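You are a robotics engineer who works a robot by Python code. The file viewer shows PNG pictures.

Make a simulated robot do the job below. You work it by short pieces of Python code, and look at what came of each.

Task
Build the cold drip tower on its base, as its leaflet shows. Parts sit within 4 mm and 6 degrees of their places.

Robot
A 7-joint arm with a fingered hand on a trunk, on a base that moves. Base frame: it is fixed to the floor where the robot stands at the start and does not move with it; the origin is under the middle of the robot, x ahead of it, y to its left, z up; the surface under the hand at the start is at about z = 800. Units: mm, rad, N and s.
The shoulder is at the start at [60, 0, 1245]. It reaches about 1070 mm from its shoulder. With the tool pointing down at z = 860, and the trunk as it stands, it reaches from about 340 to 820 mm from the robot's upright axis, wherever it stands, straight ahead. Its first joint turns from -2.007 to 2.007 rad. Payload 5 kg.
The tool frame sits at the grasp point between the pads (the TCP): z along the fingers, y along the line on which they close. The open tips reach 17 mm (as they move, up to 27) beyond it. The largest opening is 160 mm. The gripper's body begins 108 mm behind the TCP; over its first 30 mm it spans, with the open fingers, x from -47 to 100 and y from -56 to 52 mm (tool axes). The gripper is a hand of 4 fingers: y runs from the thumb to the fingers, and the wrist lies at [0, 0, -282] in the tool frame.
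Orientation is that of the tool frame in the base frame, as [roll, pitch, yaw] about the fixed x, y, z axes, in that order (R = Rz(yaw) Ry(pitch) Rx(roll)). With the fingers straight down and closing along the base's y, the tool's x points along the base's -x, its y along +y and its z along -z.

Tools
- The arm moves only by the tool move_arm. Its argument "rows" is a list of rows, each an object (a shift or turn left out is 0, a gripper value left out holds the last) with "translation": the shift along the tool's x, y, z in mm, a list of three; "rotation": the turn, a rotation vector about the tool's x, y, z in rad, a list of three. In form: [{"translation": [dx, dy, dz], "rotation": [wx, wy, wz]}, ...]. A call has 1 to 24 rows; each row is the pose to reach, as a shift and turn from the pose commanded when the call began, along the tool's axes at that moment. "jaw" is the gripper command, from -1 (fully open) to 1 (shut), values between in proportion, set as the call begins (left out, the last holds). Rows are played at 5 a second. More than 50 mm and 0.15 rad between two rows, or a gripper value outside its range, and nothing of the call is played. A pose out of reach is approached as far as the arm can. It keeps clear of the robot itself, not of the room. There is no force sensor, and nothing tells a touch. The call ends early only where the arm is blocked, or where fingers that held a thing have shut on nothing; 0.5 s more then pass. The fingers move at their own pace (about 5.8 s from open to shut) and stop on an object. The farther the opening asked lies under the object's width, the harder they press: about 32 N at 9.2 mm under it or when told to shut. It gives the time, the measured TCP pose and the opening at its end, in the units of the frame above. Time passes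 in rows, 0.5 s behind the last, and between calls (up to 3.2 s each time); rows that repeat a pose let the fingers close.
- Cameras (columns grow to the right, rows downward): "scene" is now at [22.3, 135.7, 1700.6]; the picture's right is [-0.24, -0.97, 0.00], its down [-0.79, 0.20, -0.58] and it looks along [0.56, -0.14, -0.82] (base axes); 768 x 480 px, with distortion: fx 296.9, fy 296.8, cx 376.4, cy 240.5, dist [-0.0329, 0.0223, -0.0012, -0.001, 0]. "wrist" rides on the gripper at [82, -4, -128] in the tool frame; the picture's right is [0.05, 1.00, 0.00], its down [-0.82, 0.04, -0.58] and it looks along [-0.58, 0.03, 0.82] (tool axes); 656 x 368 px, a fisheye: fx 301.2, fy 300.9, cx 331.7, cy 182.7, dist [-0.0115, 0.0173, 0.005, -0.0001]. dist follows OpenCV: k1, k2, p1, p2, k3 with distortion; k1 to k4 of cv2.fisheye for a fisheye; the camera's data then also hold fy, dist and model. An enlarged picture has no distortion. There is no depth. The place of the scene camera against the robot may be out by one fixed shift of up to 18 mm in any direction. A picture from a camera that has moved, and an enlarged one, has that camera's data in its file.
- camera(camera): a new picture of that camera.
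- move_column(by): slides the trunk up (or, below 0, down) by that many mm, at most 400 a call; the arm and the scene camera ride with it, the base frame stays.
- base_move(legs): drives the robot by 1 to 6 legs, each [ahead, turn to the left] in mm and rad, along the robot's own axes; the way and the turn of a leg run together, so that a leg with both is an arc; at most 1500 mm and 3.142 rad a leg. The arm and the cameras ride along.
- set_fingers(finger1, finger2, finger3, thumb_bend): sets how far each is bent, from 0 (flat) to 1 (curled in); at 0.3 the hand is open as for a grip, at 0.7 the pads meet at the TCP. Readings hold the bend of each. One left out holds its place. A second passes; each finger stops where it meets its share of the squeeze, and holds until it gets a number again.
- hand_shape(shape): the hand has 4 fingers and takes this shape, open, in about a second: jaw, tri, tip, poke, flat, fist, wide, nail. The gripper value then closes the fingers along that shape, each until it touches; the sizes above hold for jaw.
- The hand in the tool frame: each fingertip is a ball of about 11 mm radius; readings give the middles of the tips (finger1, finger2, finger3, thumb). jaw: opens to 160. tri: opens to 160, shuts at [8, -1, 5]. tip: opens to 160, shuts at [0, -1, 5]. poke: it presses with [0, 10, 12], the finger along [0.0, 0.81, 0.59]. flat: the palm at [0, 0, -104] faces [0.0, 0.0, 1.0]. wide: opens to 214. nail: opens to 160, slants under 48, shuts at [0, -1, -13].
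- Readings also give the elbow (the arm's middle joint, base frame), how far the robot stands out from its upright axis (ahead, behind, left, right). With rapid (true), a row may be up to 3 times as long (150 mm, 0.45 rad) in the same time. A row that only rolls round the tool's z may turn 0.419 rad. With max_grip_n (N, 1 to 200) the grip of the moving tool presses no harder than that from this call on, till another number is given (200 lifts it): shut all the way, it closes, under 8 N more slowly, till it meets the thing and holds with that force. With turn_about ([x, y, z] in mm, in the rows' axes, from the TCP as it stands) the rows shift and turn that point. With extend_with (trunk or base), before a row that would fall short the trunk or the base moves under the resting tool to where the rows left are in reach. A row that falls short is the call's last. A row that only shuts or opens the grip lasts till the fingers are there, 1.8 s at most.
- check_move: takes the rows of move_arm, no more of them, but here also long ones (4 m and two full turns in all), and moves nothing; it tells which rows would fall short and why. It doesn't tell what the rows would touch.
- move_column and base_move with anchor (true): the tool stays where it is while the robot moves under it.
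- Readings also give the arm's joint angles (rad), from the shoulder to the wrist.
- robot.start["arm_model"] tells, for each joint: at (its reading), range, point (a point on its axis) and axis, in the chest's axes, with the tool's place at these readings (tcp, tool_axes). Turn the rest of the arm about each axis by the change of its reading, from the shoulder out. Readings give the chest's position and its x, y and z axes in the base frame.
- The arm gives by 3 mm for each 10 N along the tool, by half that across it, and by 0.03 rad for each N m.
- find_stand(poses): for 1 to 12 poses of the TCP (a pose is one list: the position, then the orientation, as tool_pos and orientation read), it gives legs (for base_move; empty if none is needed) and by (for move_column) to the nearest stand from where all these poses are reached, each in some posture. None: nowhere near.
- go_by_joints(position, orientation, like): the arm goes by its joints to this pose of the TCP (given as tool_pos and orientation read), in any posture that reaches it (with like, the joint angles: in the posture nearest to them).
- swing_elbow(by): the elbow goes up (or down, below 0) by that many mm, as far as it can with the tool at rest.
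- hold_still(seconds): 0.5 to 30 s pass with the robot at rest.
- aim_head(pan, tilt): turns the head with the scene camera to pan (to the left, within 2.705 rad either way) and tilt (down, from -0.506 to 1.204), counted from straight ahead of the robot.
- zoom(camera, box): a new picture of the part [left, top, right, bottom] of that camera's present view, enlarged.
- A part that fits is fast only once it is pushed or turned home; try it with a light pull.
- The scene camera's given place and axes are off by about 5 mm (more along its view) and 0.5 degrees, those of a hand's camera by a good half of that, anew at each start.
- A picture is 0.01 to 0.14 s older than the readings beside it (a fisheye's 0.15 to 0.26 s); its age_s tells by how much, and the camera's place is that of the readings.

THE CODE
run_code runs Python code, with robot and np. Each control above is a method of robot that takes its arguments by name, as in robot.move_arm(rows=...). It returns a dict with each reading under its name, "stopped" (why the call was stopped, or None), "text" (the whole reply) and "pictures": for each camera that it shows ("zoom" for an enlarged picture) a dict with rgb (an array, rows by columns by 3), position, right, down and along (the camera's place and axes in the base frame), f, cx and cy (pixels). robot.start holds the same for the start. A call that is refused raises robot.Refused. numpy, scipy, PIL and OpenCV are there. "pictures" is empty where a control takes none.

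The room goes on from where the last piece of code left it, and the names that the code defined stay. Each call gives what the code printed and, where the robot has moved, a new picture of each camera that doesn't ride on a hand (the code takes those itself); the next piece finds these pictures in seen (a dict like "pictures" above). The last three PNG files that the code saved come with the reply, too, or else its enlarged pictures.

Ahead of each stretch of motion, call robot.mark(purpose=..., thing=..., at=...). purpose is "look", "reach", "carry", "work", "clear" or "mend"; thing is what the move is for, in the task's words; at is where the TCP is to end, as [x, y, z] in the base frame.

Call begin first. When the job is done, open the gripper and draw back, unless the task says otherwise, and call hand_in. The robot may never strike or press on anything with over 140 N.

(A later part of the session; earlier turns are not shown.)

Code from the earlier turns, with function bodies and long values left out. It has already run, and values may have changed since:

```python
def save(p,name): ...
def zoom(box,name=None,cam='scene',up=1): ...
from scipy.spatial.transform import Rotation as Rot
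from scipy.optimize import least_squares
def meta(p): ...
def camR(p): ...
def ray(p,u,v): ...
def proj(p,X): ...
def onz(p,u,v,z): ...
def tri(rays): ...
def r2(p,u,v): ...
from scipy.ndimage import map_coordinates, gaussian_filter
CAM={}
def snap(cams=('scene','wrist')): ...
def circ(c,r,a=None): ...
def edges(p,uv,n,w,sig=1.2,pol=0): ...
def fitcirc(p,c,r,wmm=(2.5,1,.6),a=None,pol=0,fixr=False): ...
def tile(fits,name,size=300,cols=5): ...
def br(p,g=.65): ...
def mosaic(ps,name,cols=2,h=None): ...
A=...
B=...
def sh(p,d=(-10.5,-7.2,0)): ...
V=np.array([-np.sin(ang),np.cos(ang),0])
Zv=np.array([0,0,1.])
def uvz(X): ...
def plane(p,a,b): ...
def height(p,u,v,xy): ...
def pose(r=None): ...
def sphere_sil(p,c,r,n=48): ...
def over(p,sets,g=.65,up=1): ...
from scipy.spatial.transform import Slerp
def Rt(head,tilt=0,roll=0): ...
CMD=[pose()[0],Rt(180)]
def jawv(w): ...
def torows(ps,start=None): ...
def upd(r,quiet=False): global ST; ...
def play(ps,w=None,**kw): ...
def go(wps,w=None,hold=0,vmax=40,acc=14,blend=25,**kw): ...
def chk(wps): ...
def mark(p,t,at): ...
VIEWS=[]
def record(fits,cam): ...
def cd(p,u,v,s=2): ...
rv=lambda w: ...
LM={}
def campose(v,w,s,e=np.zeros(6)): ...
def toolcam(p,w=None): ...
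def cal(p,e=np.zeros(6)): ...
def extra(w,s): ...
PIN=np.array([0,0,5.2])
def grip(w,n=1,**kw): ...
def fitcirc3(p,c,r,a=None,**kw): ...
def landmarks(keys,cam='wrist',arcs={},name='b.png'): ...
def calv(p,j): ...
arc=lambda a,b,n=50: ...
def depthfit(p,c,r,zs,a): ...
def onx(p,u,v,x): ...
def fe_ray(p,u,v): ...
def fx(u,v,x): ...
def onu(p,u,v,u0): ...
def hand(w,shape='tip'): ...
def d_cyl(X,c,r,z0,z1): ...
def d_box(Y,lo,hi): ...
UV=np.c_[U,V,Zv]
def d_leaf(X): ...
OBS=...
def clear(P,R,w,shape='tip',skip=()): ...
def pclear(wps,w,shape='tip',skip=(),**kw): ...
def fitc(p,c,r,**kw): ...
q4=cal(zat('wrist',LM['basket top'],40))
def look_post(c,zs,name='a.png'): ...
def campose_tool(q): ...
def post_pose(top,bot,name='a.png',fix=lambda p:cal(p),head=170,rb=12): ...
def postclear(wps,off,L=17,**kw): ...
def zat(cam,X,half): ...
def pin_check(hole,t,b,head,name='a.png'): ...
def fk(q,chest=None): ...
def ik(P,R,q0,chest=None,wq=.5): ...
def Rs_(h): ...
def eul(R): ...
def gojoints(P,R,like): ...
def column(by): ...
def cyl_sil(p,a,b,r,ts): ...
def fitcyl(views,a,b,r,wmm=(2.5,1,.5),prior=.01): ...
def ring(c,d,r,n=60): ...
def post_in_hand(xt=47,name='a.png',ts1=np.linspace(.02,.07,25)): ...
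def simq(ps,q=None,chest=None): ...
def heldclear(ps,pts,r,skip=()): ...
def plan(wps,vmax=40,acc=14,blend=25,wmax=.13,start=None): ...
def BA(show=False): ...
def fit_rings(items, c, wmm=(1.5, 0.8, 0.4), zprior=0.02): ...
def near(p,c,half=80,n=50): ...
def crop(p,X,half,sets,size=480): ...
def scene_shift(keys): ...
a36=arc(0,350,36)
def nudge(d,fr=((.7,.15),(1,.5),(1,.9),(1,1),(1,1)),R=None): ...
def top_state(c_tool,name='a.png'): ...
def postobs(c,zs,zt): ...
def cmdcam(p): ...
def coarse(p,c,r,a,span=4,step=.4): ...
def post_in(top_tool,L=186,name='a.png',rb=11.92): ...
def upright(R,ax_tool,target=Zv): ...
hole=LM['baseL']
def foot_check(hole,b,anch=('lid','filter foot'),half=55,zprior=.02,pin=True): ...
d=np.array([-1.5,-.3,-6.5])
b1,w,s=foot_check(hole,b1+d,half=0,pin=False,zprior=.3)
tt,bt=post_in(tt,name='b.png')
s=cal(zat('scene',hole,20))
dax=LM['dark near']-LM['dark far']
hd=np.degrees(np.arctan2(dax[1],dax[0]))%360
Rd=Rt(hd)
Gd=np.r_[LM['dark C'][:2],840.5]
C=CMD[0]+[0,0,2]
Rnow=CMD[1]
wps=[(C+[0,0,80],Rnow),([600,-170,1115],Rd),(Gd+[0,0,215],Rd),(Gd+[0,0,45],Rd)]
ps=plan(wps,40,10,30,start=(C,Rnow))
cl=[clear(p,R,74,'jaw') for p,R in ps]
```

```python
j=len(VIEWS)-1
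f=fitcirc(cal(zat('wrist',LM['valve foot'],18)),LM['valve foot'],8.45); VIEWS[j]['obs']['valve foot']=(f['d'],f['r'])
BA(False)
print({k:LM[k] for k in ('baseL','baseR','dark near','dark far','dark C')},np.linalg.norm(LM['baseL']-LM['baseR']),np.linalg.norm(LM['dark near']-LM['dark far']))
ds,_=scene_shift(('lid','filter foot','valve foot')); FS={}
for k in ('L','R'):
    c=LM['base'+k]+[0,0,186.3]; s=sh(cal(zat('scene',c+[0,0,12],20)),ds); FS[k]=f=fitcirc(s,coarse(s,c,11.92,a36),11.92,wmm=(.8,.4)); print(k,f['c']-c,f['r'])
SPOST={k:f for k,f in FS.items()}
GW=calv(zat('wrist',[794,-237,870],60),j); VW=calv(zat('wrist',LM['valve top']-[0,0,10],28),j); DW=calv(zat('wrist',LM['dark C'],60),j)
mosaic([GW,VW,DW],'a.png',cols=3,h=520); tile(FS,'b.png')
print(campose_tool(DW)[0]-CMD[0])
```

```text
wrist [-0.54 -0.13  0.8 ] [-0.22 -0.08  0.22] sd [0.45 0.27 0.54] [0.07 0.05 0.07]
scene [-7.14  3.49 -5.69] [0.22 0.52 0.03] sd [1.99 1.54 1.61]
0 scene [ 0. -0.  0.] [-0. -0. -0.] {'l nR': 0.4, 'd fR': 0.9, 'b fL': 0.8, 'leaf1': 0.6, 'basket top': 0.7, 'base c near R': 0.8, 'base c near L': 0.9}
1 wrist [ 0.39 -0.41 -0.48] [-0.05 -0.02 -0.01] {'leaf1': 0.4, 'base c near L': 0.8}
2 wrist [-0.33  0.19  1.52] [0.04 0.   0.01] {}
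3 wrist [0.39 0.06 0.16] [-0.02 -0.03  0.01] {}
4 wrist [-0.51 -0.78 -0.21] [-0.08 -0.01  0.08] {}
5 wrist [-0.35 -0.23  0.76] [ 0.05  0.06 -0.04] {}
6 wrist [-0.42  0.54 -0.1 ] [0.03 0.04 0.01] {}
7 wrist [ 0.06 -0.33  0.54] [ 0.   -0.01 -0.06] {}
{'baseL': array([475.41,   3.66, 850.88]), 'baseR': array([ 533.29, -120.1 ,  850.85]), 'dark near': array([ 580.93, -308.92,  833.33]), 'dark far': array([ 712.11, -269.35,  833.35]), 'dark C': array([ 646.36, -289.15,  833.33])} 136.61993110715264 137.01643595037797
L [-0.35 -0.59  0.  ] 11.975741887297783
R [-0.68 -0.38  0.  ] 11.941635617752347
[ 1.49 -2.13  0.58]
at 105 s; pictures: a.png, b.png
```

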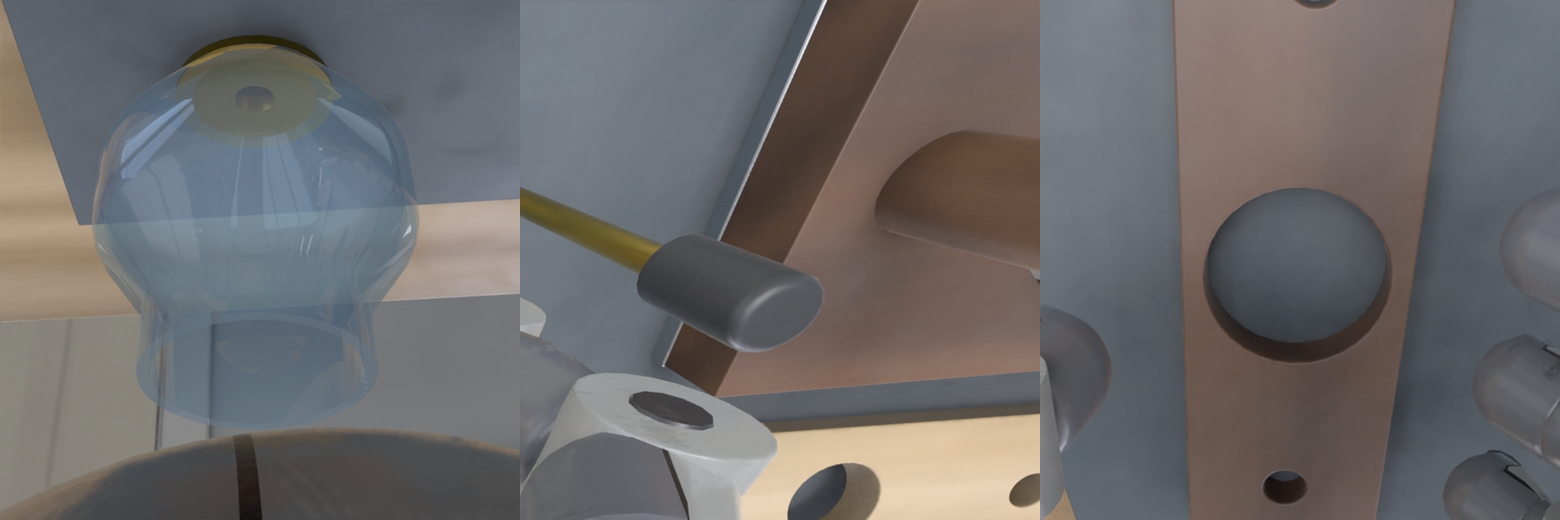

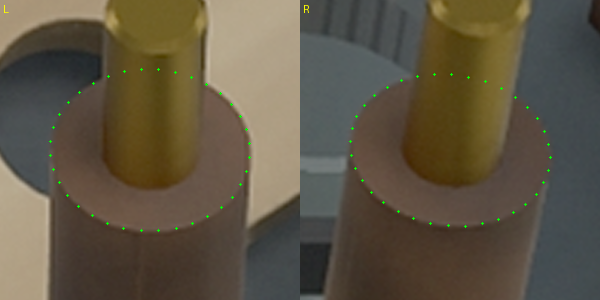

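```python
T=np.r_[LM['dark C'][:2]+[-1,1.7],838.0]
mark('reach','dark shelf',T)
go([(T,Rd)],w=69,vmax=16,acc=6)
grip(52,2,max_grip_n=16)
def board_in(holes,zt,name='a.png',rads=(6.8,23.85,6.8)):
    snap(); P,R=CMD; out=[]; ims=[]
    for h,r in zip(holes,rads):
        c=P+R@np.r_[h[:2],zt]; q=cmdcam(zat('wrist',c,r*1.6+6)); f=fitcirc(q,coarse(q,c,r,a36,3,.3),r,wmm=(.6,.3)); out.append(f); ims.append(crop(q,f['c'],r*1.6,[circ(f['c'],f['r'],a36)],368))
    o=q['position']; D=[(f['c']-o) for f in out]
    def res(x): X=[o+d*s for d,s in zip(D,x)]; return np.r_[(X[0]+X[2])/2-X[1],np.linalg.norm(X[0]-X[2])-136.6]
    x=least_squares(res,[1,1,1]).x; X=np.array([(o+d*s-P)@R for d,s in zip(D,x)])
    print('holes in tool',X.tolist().__repr__()[:0],X,'radii',[round(f['r']*s,2) for f,s in zip(out,x)])
    mosaic(ims+[CAM['wrist']],name,cols=2); return X
HB=board_in([(68,0),(0,0),(-68,0)],5)
```

```text
t 106.4 stop None P [ 645.8 -286.4  841.8] err [0.44 1.05 3.8 ] rot(deg) [0.4  0.18 0.12] grip 68.5 
   tips [[29.4, 43.9, 5.7], [0.1, 45.6, 6.3], [-29.6, 44.6, 5.7], [0.0, -47.6, 3.6]] q [0.819, 1.197, 0.602, 1.314, -1.028, 1.012, -2.155] chest [-1.5, -0.7, 1246.5]
t 108.1 stop None P [ 646.4 -285.4  842.1] err [1.04 2.05 4.1 ] rot(deg) [0.27 0.02 0.12] grip 54.4 
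   tips [[30.0, 38.1, 6.2], [0.1, 38.2, 6.7], [-30.4, 37.3, 6.0], [0.4, -39.5, 4.0]] q [0.817, 1.197, 0.602, 1.314, -1.028, 1.012, -2.154] chest [-1.4, -0.5, 1246.3]
holes in tool  [[ 70.27   0.53   7.15]
 [  1.97   0.07   6.83]
 [-66.32  -0.32   6.52]] radii [np.float64(6.9), np.float64(24.03), np.float64(6.69)]
at 108 s; pictures: scene, a.png
```

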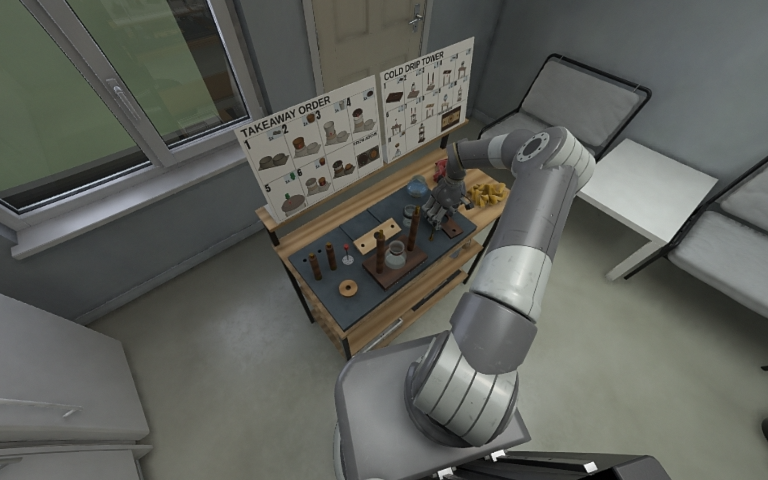

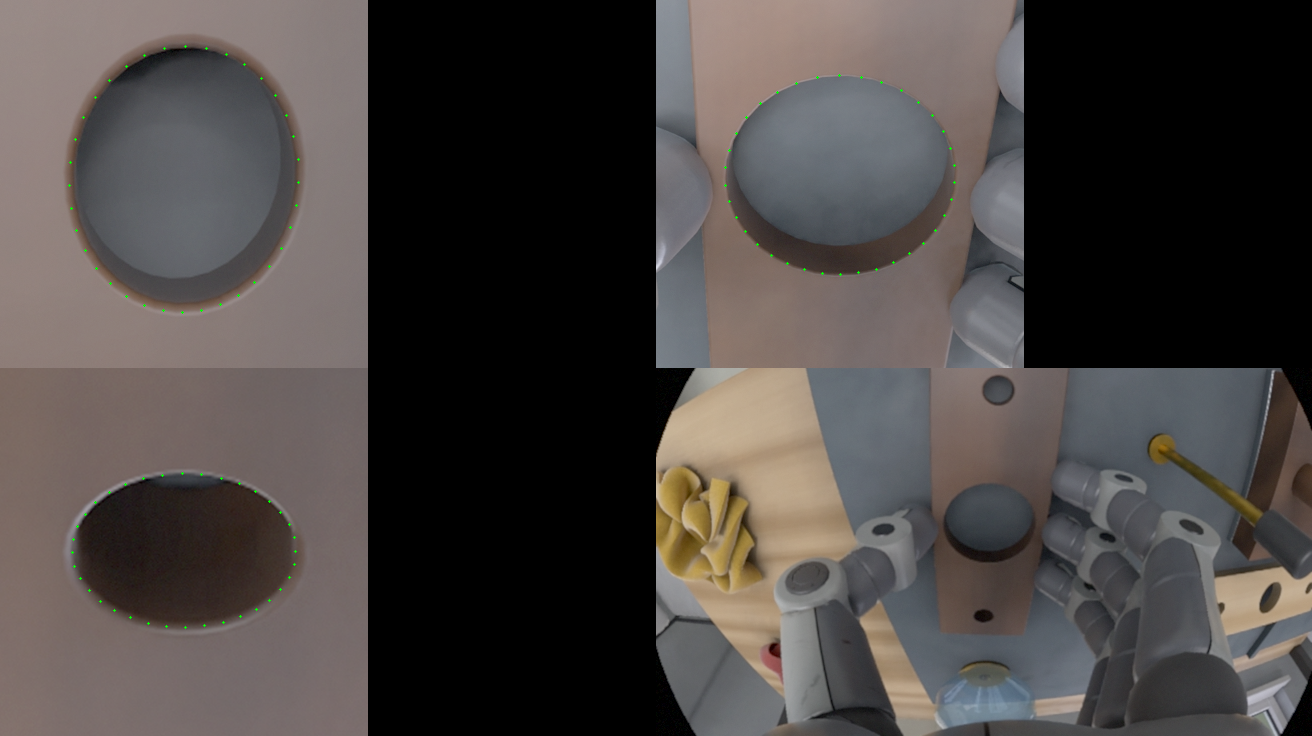

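```python
mark('carry','dark shelf',LM['baseC']+[0,0,204])
nudge([0,0,14],fr=((1,.2),(1,.45),(1,.75),(1,.97),(1,1)))
HB=board_in(HB,6.8)
```

```text
t 109.3 stop None P [ 645.8 -287.2  852.5] err [0.44 0.25 0.5 ] rot(deg) [ 0.16 -0.01  0.  ] grip 54.9 
   tips [[29.8, 37.1, 6.3], [0.3, 36.7, 5.9], [-30.4, 37.3, 6.0], [0.4, -39.5, 4.0]] q [0.824, 1.173, 0.604, 1.33, -1.023, 1.018, -2.155] chest [0.1, 0.1, 1245.8]
holes in tool  [[ 70.26   0.27   7.08]
 [  1.96  -0.25   6.87]
 [-66.33  -0.76   6.65]] radii [np.float64(6.88), np.float64(24.04), np.float64(6.65)]
at 109 s; pictures: scene, a.png
```

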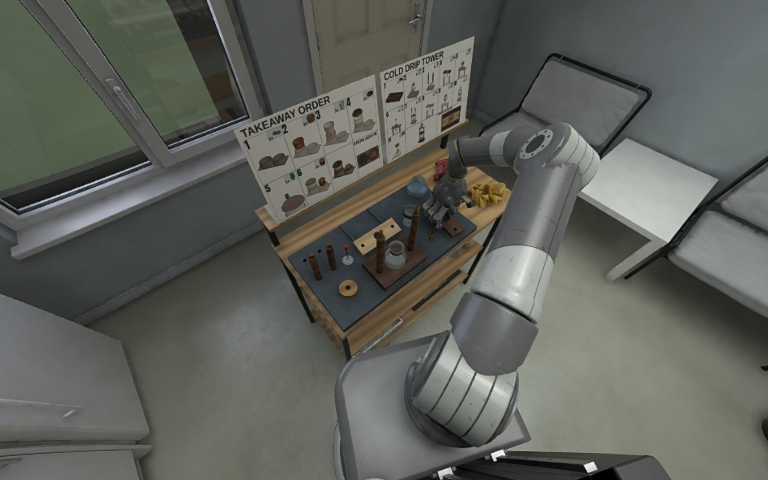

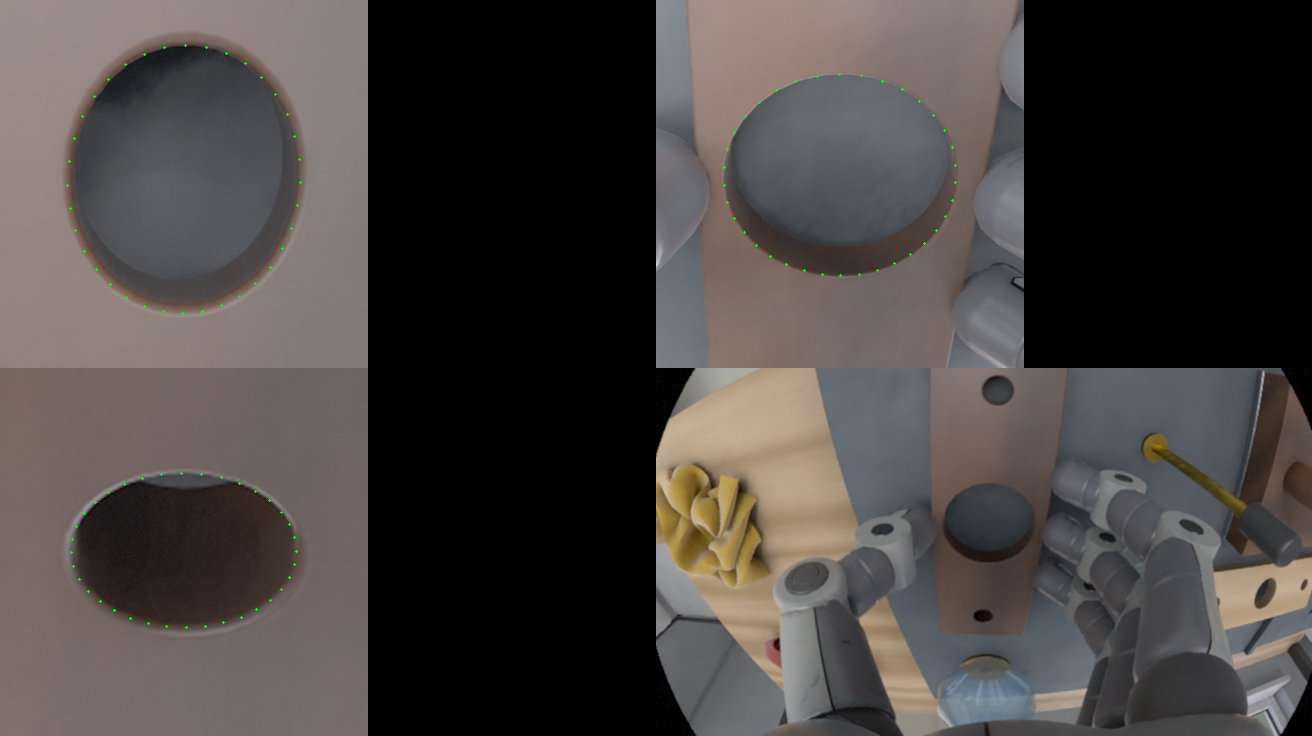

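```python
pinL=SPOST['L']['c']+[0,0,29]; pinR=SPOST['R']['c']+[0,0,29]
def board_pose(HB,th,pinL,pinR,gapL,gapR,nt=np.array([0,0,1.])):
    a=HB[0]+nt*th; b=HB[2]+nt*th; A=pinL+[0,0,gapL]; B=pinR+[0,0,gapR]
    def fr(x,z): x=x/np.linalg.norm(x); y=np.cross(z,x); y/=np.linalg.norm(y); return np.c_[x,y,np.cross(x,y)]
    R=fr(A-B,-Zv)@fr(a-b,nt).T; return A-R@a,R
Pb,Rb=board_pose(HB,11,pinL,pinR,6,9); C=CMD[0].copy()
Rm=Slerp([0,1],Rot.from_matrix([Rd,Rb]))([.2,.95]).as_matrix()
wps=[(C+[0,0,110],Rd),(np.r_[C[:2]+[-8,5],1120],Rm[0]),(Pb+[0,0,36],Rm[1]),(Pb,Rb)]
ps=plan(wps,36,8,28); BP=np.array([[x+2,y,12.5] for x in np.linspace(-85,85,18) for y in (-26,0,26)])
print(len(ps),[heldclear([p],BP,6,skip=('foam',))[0] for p in ps],pclear(wps,56,'jaw',skip=('foam',))); print(simq(ps)[-1])
assert heldclear(ps[:-4],BP,6,skip=('foam',))[0]>12
play(ps)
HB=board_in(HB,6.8)
mosaic([zat('scene',(pinL+pinR)/2,60)],'b.png',cols=1,h=720)
```

```text
22 [28.0, 28.0, 28.0, 28.0, 44.4, 67.7, 93.5, 124.3, 131.0, 116.6, 82.9, 53.8, 38.5, 37.8, 39.1, 40.5, 40.4, 36.2, 21.7, 9.4, 4.9, 4.7] (7.9, 'valve')
[ 0.72  0.3   0.67  2.08 -0.53  0.98 -0.59  0.  ]
t 113.9 stop None P [ 504.   -58.7 1091.4] err [-0.82  1.5  -0.17] rot(deg) [-0.16  0.27  0.21] grip 54.7 
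   tips [[29.8, 37.1, 6.3], [0.3, 36.7, 5.9], [-30.4, 37.3, 6.0], [0.4, -39.5, 4.0]] q [0.717, 0.302, 0.67, 2.073, -0.538, 0.984, -0.593] chest [0.1, 0.2, 1245.6]
holes in tool  [[ 70.29   0.43   6.76]
 [  2.    -0.34   6.6 ]
 [-66.3   -0.72   6.42]] radii [np.float64(6.89), np.float64(24.29), np.float64(6.88)]
at 114 s; pictures: scene, a.png, b.png
```

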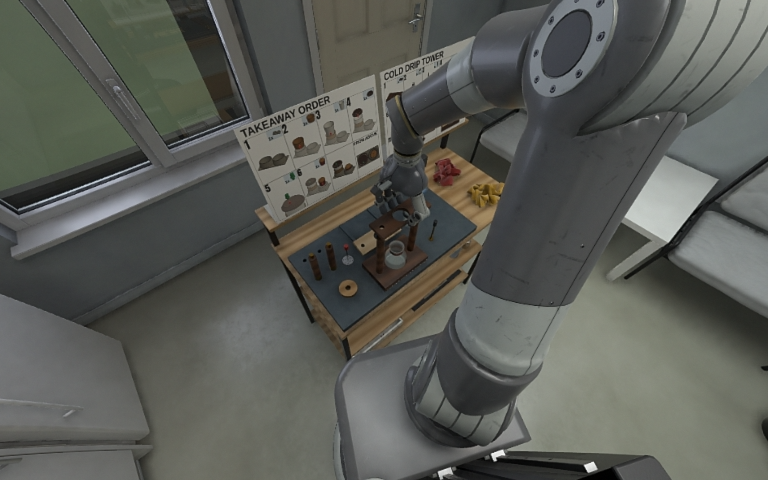

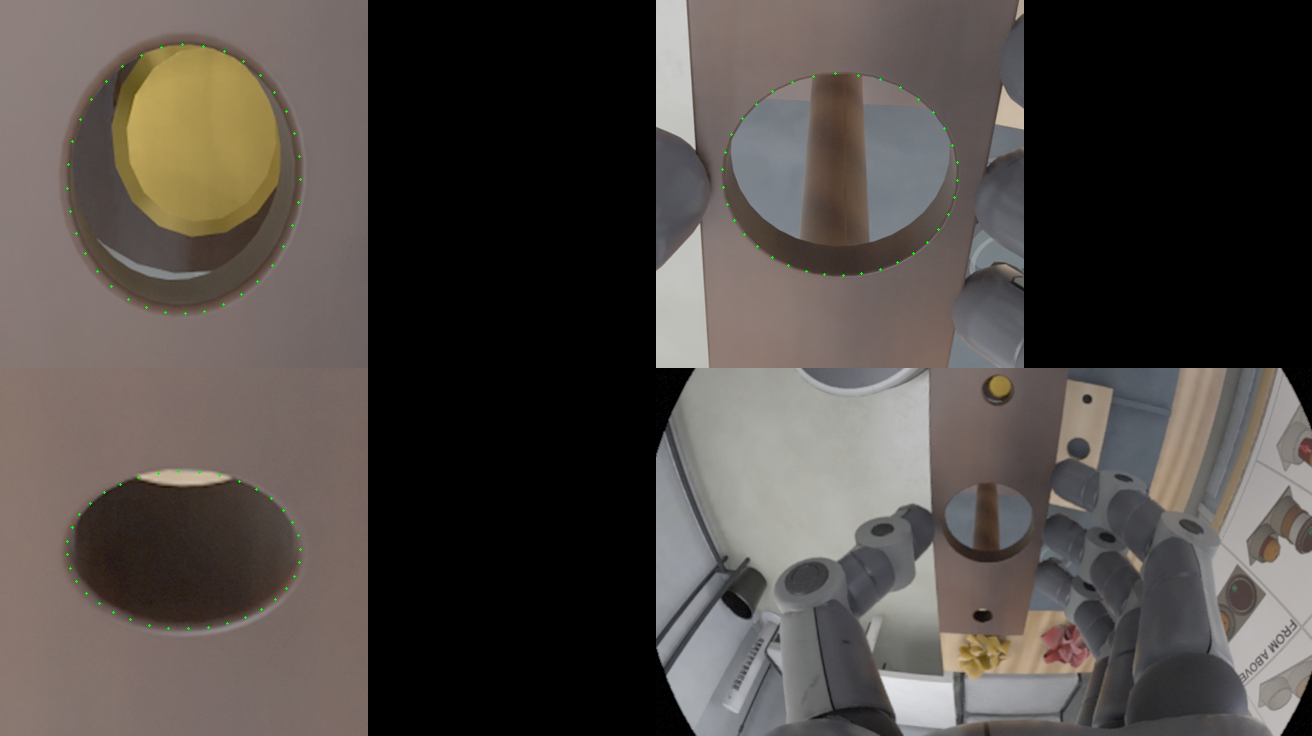

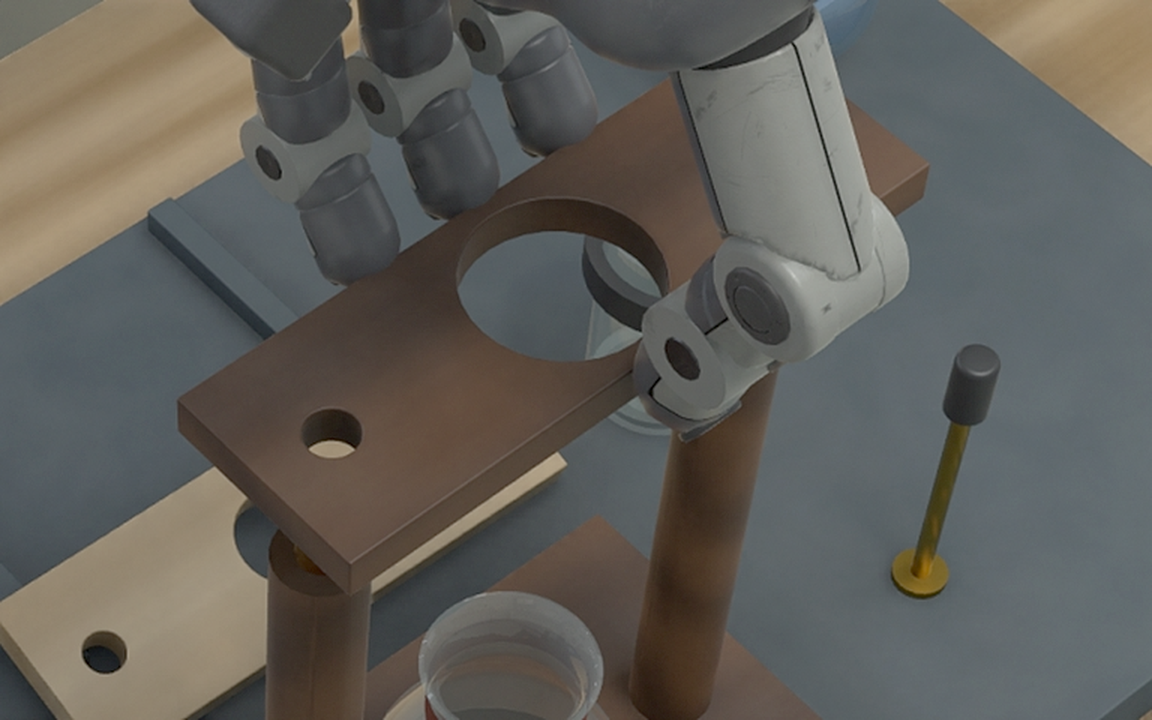

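```python
def pins_rel(HB,th,gap,Lpost=215,ts=np.linspace(.55,.93,40),name='a.png'):
    P,R=CMD; hL=P+R@(HB[0]+[0,0,th]); hR=P+R@(HB[2]+[0,0,th])
    c=hL-[0,0,gap]; q=cmdcam(zat('wrist',c,16)); f=fitcirc3(q,coarse(q,c,4.9,a36,3,.2),4.9,wmm=(.4,.2))
    a=np.r_[hR[:2],c[2]]; b=a-[0,0,Lpost]; q2=cmdcam(zat('wrist',P+R@HB[1],28))
    a,b,e=fitcyl([(q2,ts)],a,b,11.92,wmm=(3,1.2,.5),prior=.001)
    n=np.cross(a-q2['position'],b-q2['position']); n/=np.linalg.norm(n); y=R[:,1]
    lat=lambda X:-((X-q2['position'])@n)/(y@n)
    print('L pin - hole (tool xy)',((f['c']-hL)*[1,1,0])@R[:,:2],'r',f['r'],'gap by size',hL[2]-f['c3'][2],'| R post lateral at top, mid, foot',[round(lat(np.r_[hR[:2],c[2]-k]),2) for k in (0,Lpost*ts.mean(),Lpost)],e)
    mosaic([crop(q,f['c'],11,[circ(f['c'],f['r'],a36),circ(hL,6.7,a36)],656),over(q2,[cyl_sil(q2,a,b,11.92,ts).reshape(-1,3)])],name)
    return f['c']-hL,lat(np.r_[hR[:2],c[2]])
dL,latR=pins_rel(HB,11,6)
ds,_=scene_shift(('lid','filter foot','valve foot')); P,R=CMD
for h,r in zip(HB[:2],(6.7,23.95)):
    c=P+R@h; s=sh(cal(zat('scene',c,30)),ds); f=fitcirc(s,coarse(s,c,r,a36),r,wmm=(.8,.4)); print('scene: hole - commanded (tool xy)',(f['c']-c)@R,f['r'])
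```

```text
L pin - hole (tool xy) [1.2  1.57] r 4.861139817127762 gap by size 7.204853226673549 | R post lateral at top, mid, foot [np.float64(1.75), np.float64(2.86), np.float64(3.26)] 0.023653174365543705
scene: hole - commanded (tool xy) [-0.61 -2.02  0.01] 6.705032483299965
scene: hole - commanded (tool xy) [-0.24 -1.71  0.  ] 24.004142177841274
at 114 s; pictures: a.png
```

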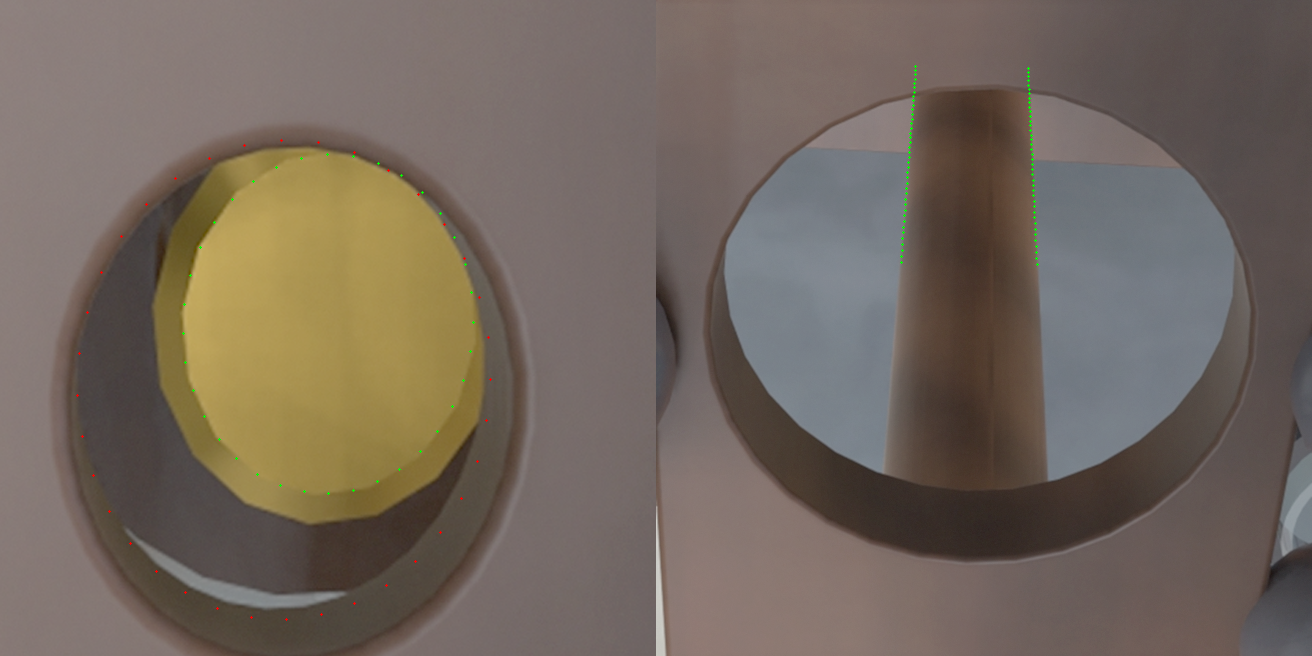

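```python
dL,latR=pins_rel(HB,11,6,ts=np.linspace(.3,.82,50))
def board_step(dL,latR,dz,th=11,level=0,fr=((.8,.15),(1,.55),(1,.95),(1,1))):
    P,R=CMD; a=HB[0]+[0,0,th]; hL=P+R@a; yaw=(latR-dL@R[:,1])/136.6; ps=[]
    for u,v in fr:
        Rn=rv(Zv*yaw*u)@rv(R[:,1]*level*v)@R; ps.append((hL+np.r_[dL[:2]*u,dz*v]-Rn@a,Rn))
    print('yaw',np.degrees(yaw),'R hole moves',((ps[-1][0]+ps[-1][1]@(HB[2]+[0,0,th]))-(P+R@(HB[2]+[0,0,th])))@R); play(ps)
board_step(dL,latR,-5)
dL,latR=pins_rel(HB,11,1,ts=np.linspace(.33,.84,50))
```

```text
L pin - hole (tool xy) [1.2  1.57] r 4.859694548672233 gap by size 7.250035173067317 | R post lateral at top, mid, foot [np.float64(1.72), np.float64(2.59), np.float64(3.27)] 0.020307263531090136
yaw 0.06305610631684827 R hole moves [1.29 1.72 4.98]
t 115.0 stop None P [ 506.1  -58.9 1088.3] err [ 0.3  -0.49  1.73] rot(deg) [-0.16  0.27  0.26] grip 54.7 
   tips [[29.8, 37.1, 6.3], [0.3, 36.7, 5.9], [-30.4, 37.3, 6.0], [0.4, -39.5, 4.0]] q [0.71, 0.312, 0.667, 2.075, -0.543, 0.972, -0.581] chest [0.1, 0.2, 1245.6]
L pin - hole (tool xy) [0.14 0.81] r 4.929815241771753 gap by size 0.11870101919930676 | R post lateral at top, mid, foot [np.float64(0.47), np.float64(1.17), np.float64(1.68)] 0.01813928615357785
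at 115 s; pictures: scene, a.png
```

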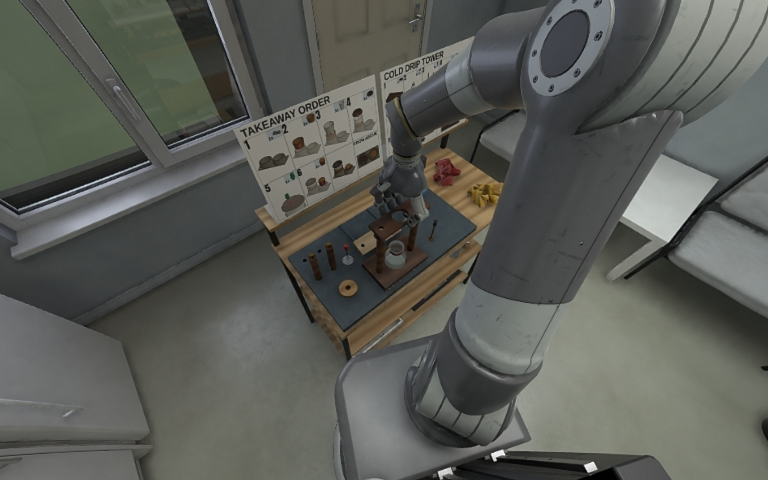

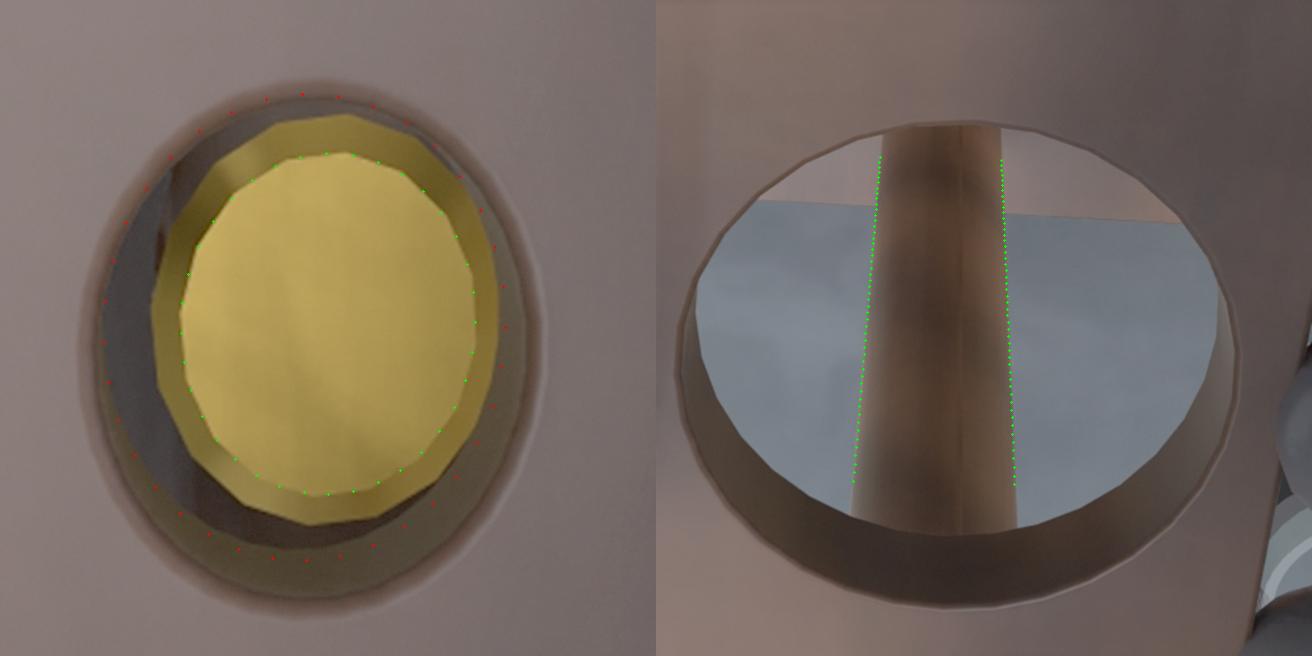

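```python
board_step(dL,latR+.15,-7.5,fr=((.9,.04),(1,.2),(1,.45),(1,.72),(1,.97),(1,1)))
HB2=board_in(HB,6.8)
```

```text
yaw -0.08184725635551207 R hole moves [0.28 0.62 7.5 ]
t 116.3 stop None P [ 506.9  -58.  1079.9] err [ 0.52 -0.02  0.83] rot(deg) [-0.16  0.27 -0.23] grip 54.6 
   tips [[29.8, 37.1, 6.3], [0.3, 36.7, 5.9], [-30.4, 37.3, 6.0], [0.4, -39.5, 4.0]] q [0.7, 0.326, 0.658, 2.08, -0.552, 0.955, -0.555] chest [0.2, 0.1, 1245.6]
holes in tool  [[ 70.36   0.5    6.49]
 [  2.06  -0.28   6.39]
 [-66.24  -0.7    6.28]] radii [np.float64(6.86), np.float64(24.23), np.float64(6.86)]
at 116 s; pictures: scene, a.png
```

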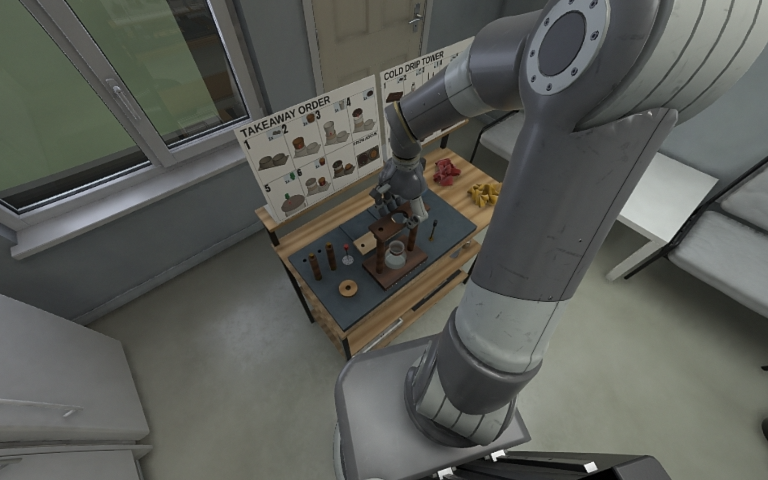

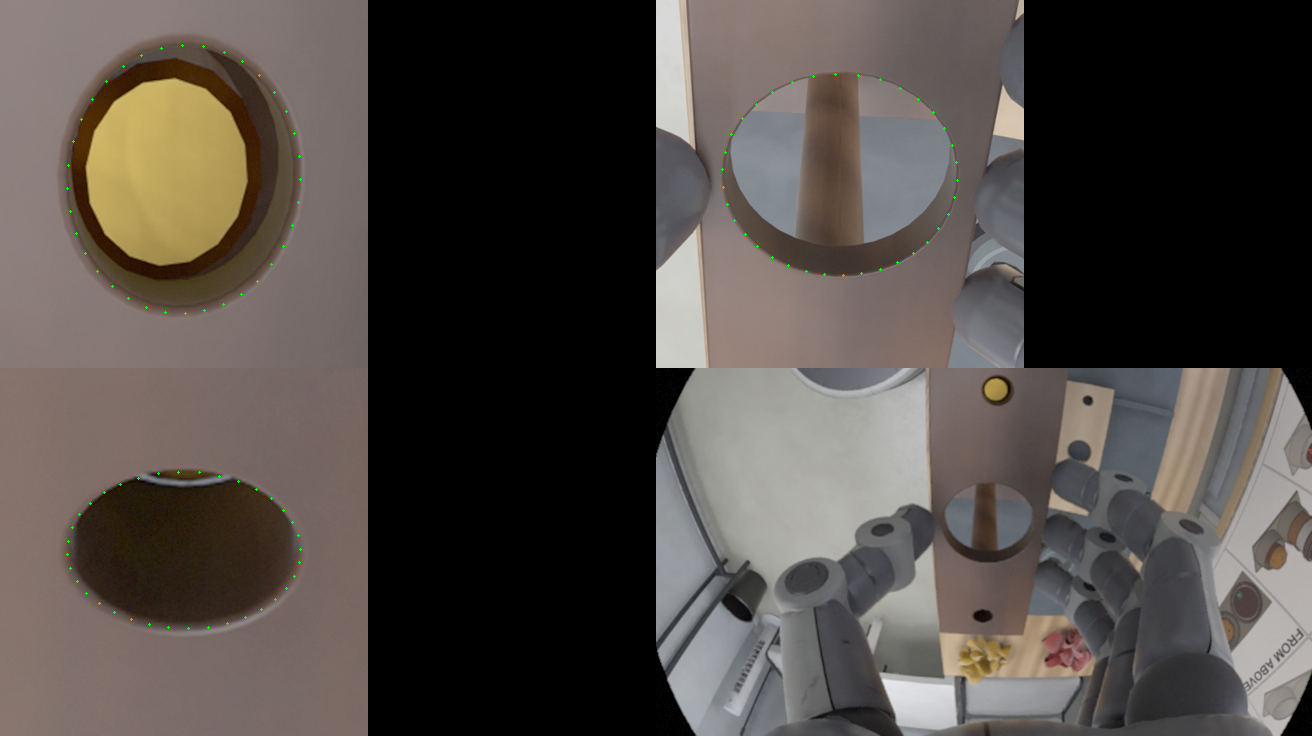

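```python
mark('carry','dark shelf',CMD[0]-[0,0,25.5])
board_step(-CMD[1][:,1]*.5,-.4,-24,level=3/136.6,fr=((.5,.1),(1,.3),(1,.52),(1,.74),(1,.9),(1,.99),(1,1)))
snap(); P,R=CMD
mosaic([zat('wrist',P+R@HB[0],25),zat('wrist',P+R@HB[2],25)],'a.png'); mosaic([zat('scene',(pinL+pinR)/2-[0,0,20],60)],'b.png',cols=1,h=720)
```

```text
yaw 0.041944201693325196 R hole moves [ 0.47 -0.4  27.  ]
t 118.0 stop None P [ 506.6  -58.7 1055.5] err [ 0.45 -0.17  1.97] rot(deg) [-0.19 -0.06 -0.27] grip 54.8 
   tips [[29.8, 37.1, 6.3], [0.3, 36.7, 5.9], [-30.4, 37.3, 6.0], [0.4, -39.5, 4.0]] q [0.712, 0.386, 0.667, 2.091, -0.578, 0.899, -0.511] chest [-0.1, 0.2, 1245.8]
at 118 s; pictures: scene, a.png, b.png
```

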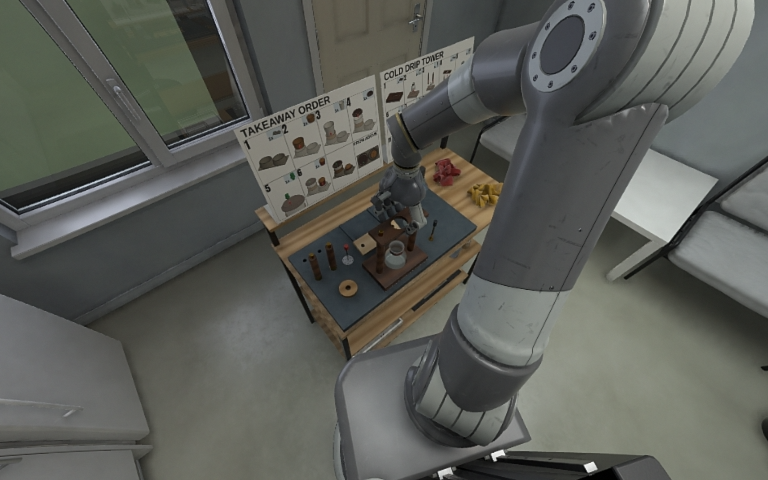

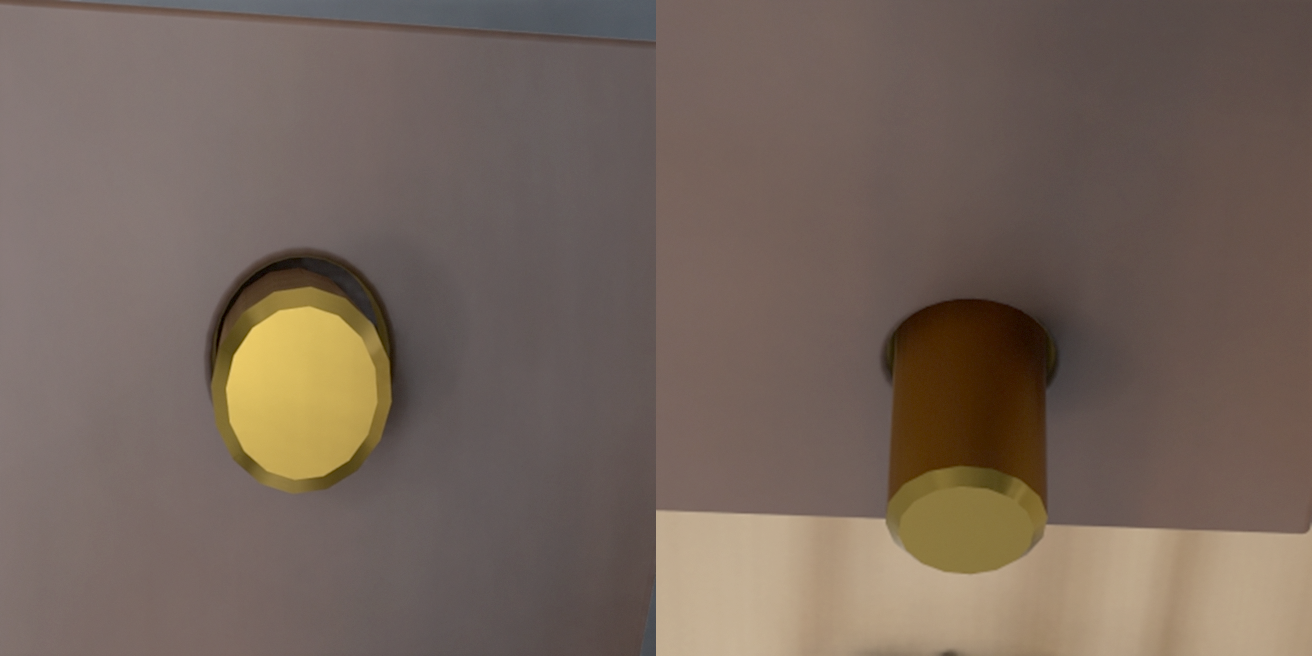

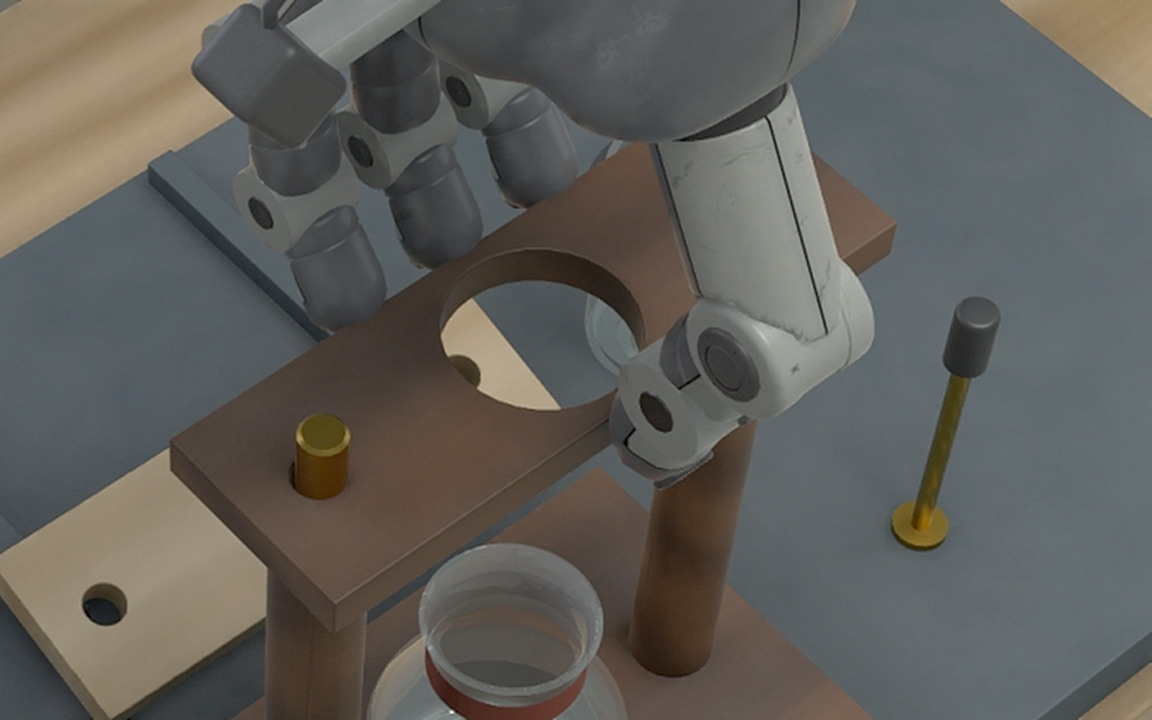

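```python
sb=calv(A[3],0); wb=calv(B[2],1); w4=calv(q4,4)
def profile_scan(views,c,zs,rs,half=70,side=1):
    M=np.zeros((len(zs),len(rs)))
    for p in views:
        im=gaussian_filter(np.sqrt(p['rgb'].astype(float)+4),(1.2,1.2,0)); a=near(p,np.r_[c[:2],zs[0]],half,40)
        for i,z in enumerate(zs):
            for j,r in enumerate(rs):
                v=[]
                for dr in (-.4,.4):
                    uv=proj(p,circ([c[0],c[1],z],r+dr,a)); v.append(map_coordinates(im[...,1],[uv[:,1],uv[:,0]],order=1))
                M[i,j]+=abs((v[0]-v[1]).mean())**.5
    return M
from scipy.ndimage import maximum_filter
def peaks(M,zs,rs,n=8):
    I=np.argwhere(M==maximum_filter(M,7)); I=sorted(I,key=lambda i:-M[tuple(i)])[:n]; return [(float(zs[i]),round(float(rs[j]),2),round(float(M[i,j]),2)) for i,j in I]
cb,e=fit_rings([(p,0,r,a36) for p in (sb,wb) for r in (23,20.5)],LM['basket top'],wmm=(1,.6,.4),zprior=1); print(cb,e)
zs=np.arange(870,906,.5); rs=np.arange(18,30,.25); pk=peaks(profile_scan([sb,wb,w4],cb,zs,rs,85),zs,rs,6); print(pk)
mosaic([crop(p,cb-[0,0,25],55,[circ([cb[0],cb[1],z],r,a36) for z,r,_ in pk],520) for p in (sb,wb,w4)],'a.png',cols=3)
```

```text
[ 663.51 -161.31  900.16] 0.09970411785138064
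[(877.5, 27.75, 4.14), (900.0, 20.5, 3.16), (900.0, 23.0, 3.06), (889.5, 22.75, 2.9), (889.5, 27.75, 2.63), (885.5, 20.75, 2.4)]
at 118 s; pictures: a.png
```

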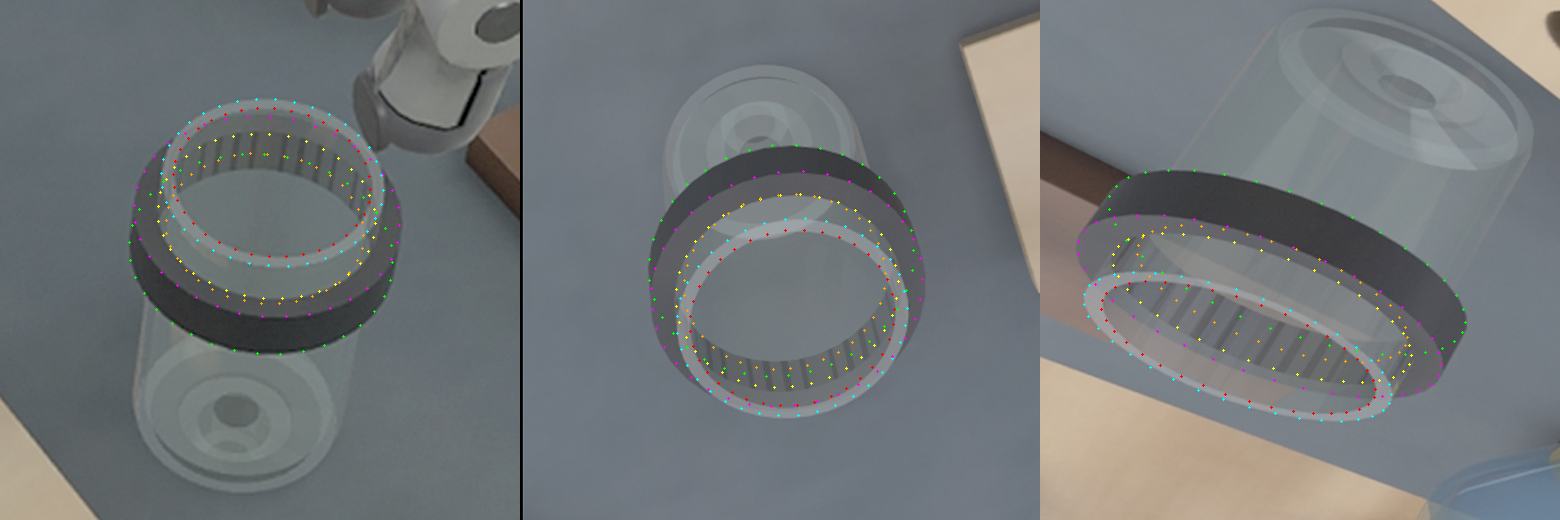

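```python
cu=uvz(LM['baseC'])
OBS['shelf1']=lambda X:d_box(X@UV,[cu[0]-31,cu[1]-90,1037],[cu[0]+31,cu[1]+90,1049])
OBS['light']=lambda X:d_box(X@UV,[518,-380,800],[578,-201,853])
for h in (115,125,135,150): R=Rt(h,0,-1.8); print(h,clear(np.r_[cb[:2],886.5]-R@PIN,R,70,'tip',skip=('basket',)))
Rk=Rt(125,0,-1.8); Gk=np.r_[cb[:2],886.]-Rk@PIN; C=CMD[0].copy()
wps=[(C+[0,0,62],CMD[1]),(np.r_[Gk[:2]-V[:2]*8,1112],Rk),(Gk+[0,0,60],Rk),(Gk,Rk)]
ps=plan(wps,36,9,40); cl=[clear(p,R,max(70,160-27*.2*i),'tip',skip=('basket',)) for i,(p,R) in enumerate(ps)]; print(len(ps),cl)
assert min(cl)[0]>10
mark('clear','dark shelf',C); upd(robot.hand_shape(shape='tip'))
mark('reach','basket',Gk); play(ps,w=70)
def round_in(c,rings,half=45,name='a.png',zprior=.02,span=4):
    snap(); P,R=CMD; q=cmdcam(zat('wrist',c,half)); its=[(q,dz,r,a36 if h>=180 else near(q,c,h)) for dz,r,h in rings]
    c=coarse(q,np.array(c)+[0,0,rings[0][0]],rings[0][1],its[0][3],span,.3)-[0,0,rings[0][0]]
    c,e=fit_rings(its,c,wmm=(1,.6,.3),zprior=zprior); m=P+R@PIN
    print('centre',c,'res',round(e,3),'centre - pinch',c-m,'in tool',(c-P)@R)
    mosaic([over(q,[circ(c+[0,0,dz],r) for dz,r,h in rings]),CAM['wrist']],name); return c,q
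c,q=round_in(cb,[(-10.7,27.75,70),(0,23,180),(0,20.5,180),(-22.7,27.75,55)],55)
mosaic([zat('scene',(pinL+pinR)/2-[0,0,20],60)],'b.png',cols=1,h=720)
```

```text
115 (16.1, 'valve')
125 (16.0, 'valve')
135 (14.8, 'shelf1')
150 (-0.5, 'shelf1')
19 [(44.3, 'shelf1'), (48.0, 'shelf1'), (54.6, 'shelf1'), (61.2, 'shelf1'), (54.7, 'shelf1'), (41.0, 'postR'), (40.3, 'postR'), (58.9, 'postR'), (51.2, 'leaf'), (39.8, 'leaf'), (33.7, 'leaf'), (28.4, 'leaf'), (23.2, 'leaf'), (17.1, 'board'), (20.8, 'board'), (24.8, 'valve'), (18.7, 'valve'), (15.8, 'valve'), (15.7, 'valve')]
t 118.9 stop None P [ 506.4  -58.6 1054.9] err [ 0.25 -0.07  1.37] rot(deg) [-0.13  0.09 -0.27] grip 160.0 
   tips [[29.6, 115.4, -7.8], [-0.2, 89.3, 6.6], [-30.8, 115.7, -7.8], [0.0, -89.8, 6.1]] q [0.712, 0.387, 0.667, 2.093, -0.578, 0.897, -0.51] chest [-0.0, 0.1, 1245.7]
t 123.1 stop None P [ 663.3 -161.3  890.7] err [-0.08  0.1  -0.5 ] rot(deg) [-0.09  0.13 -0.27] grip 69.7 
   tips [[29.3, 125.3, -15.2], [-0.1, 46.8, 7.0], [-29.9, 125.3, -14.3], [0.0, -47.8, 3.8]] q [0.609, 1.002, 0.501, 1.503, -0.819, 0.895, -0.731] chest [0.1, 0.1, 1245.5]
centre [ 659.38 -157.42  898.74] res 0.116 centre - pinch [-4.13  3.88 12.74] in tool [ 5.55 -0.76 -7.57]
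at 123 s; pictures: scene, a.png, b.png
```

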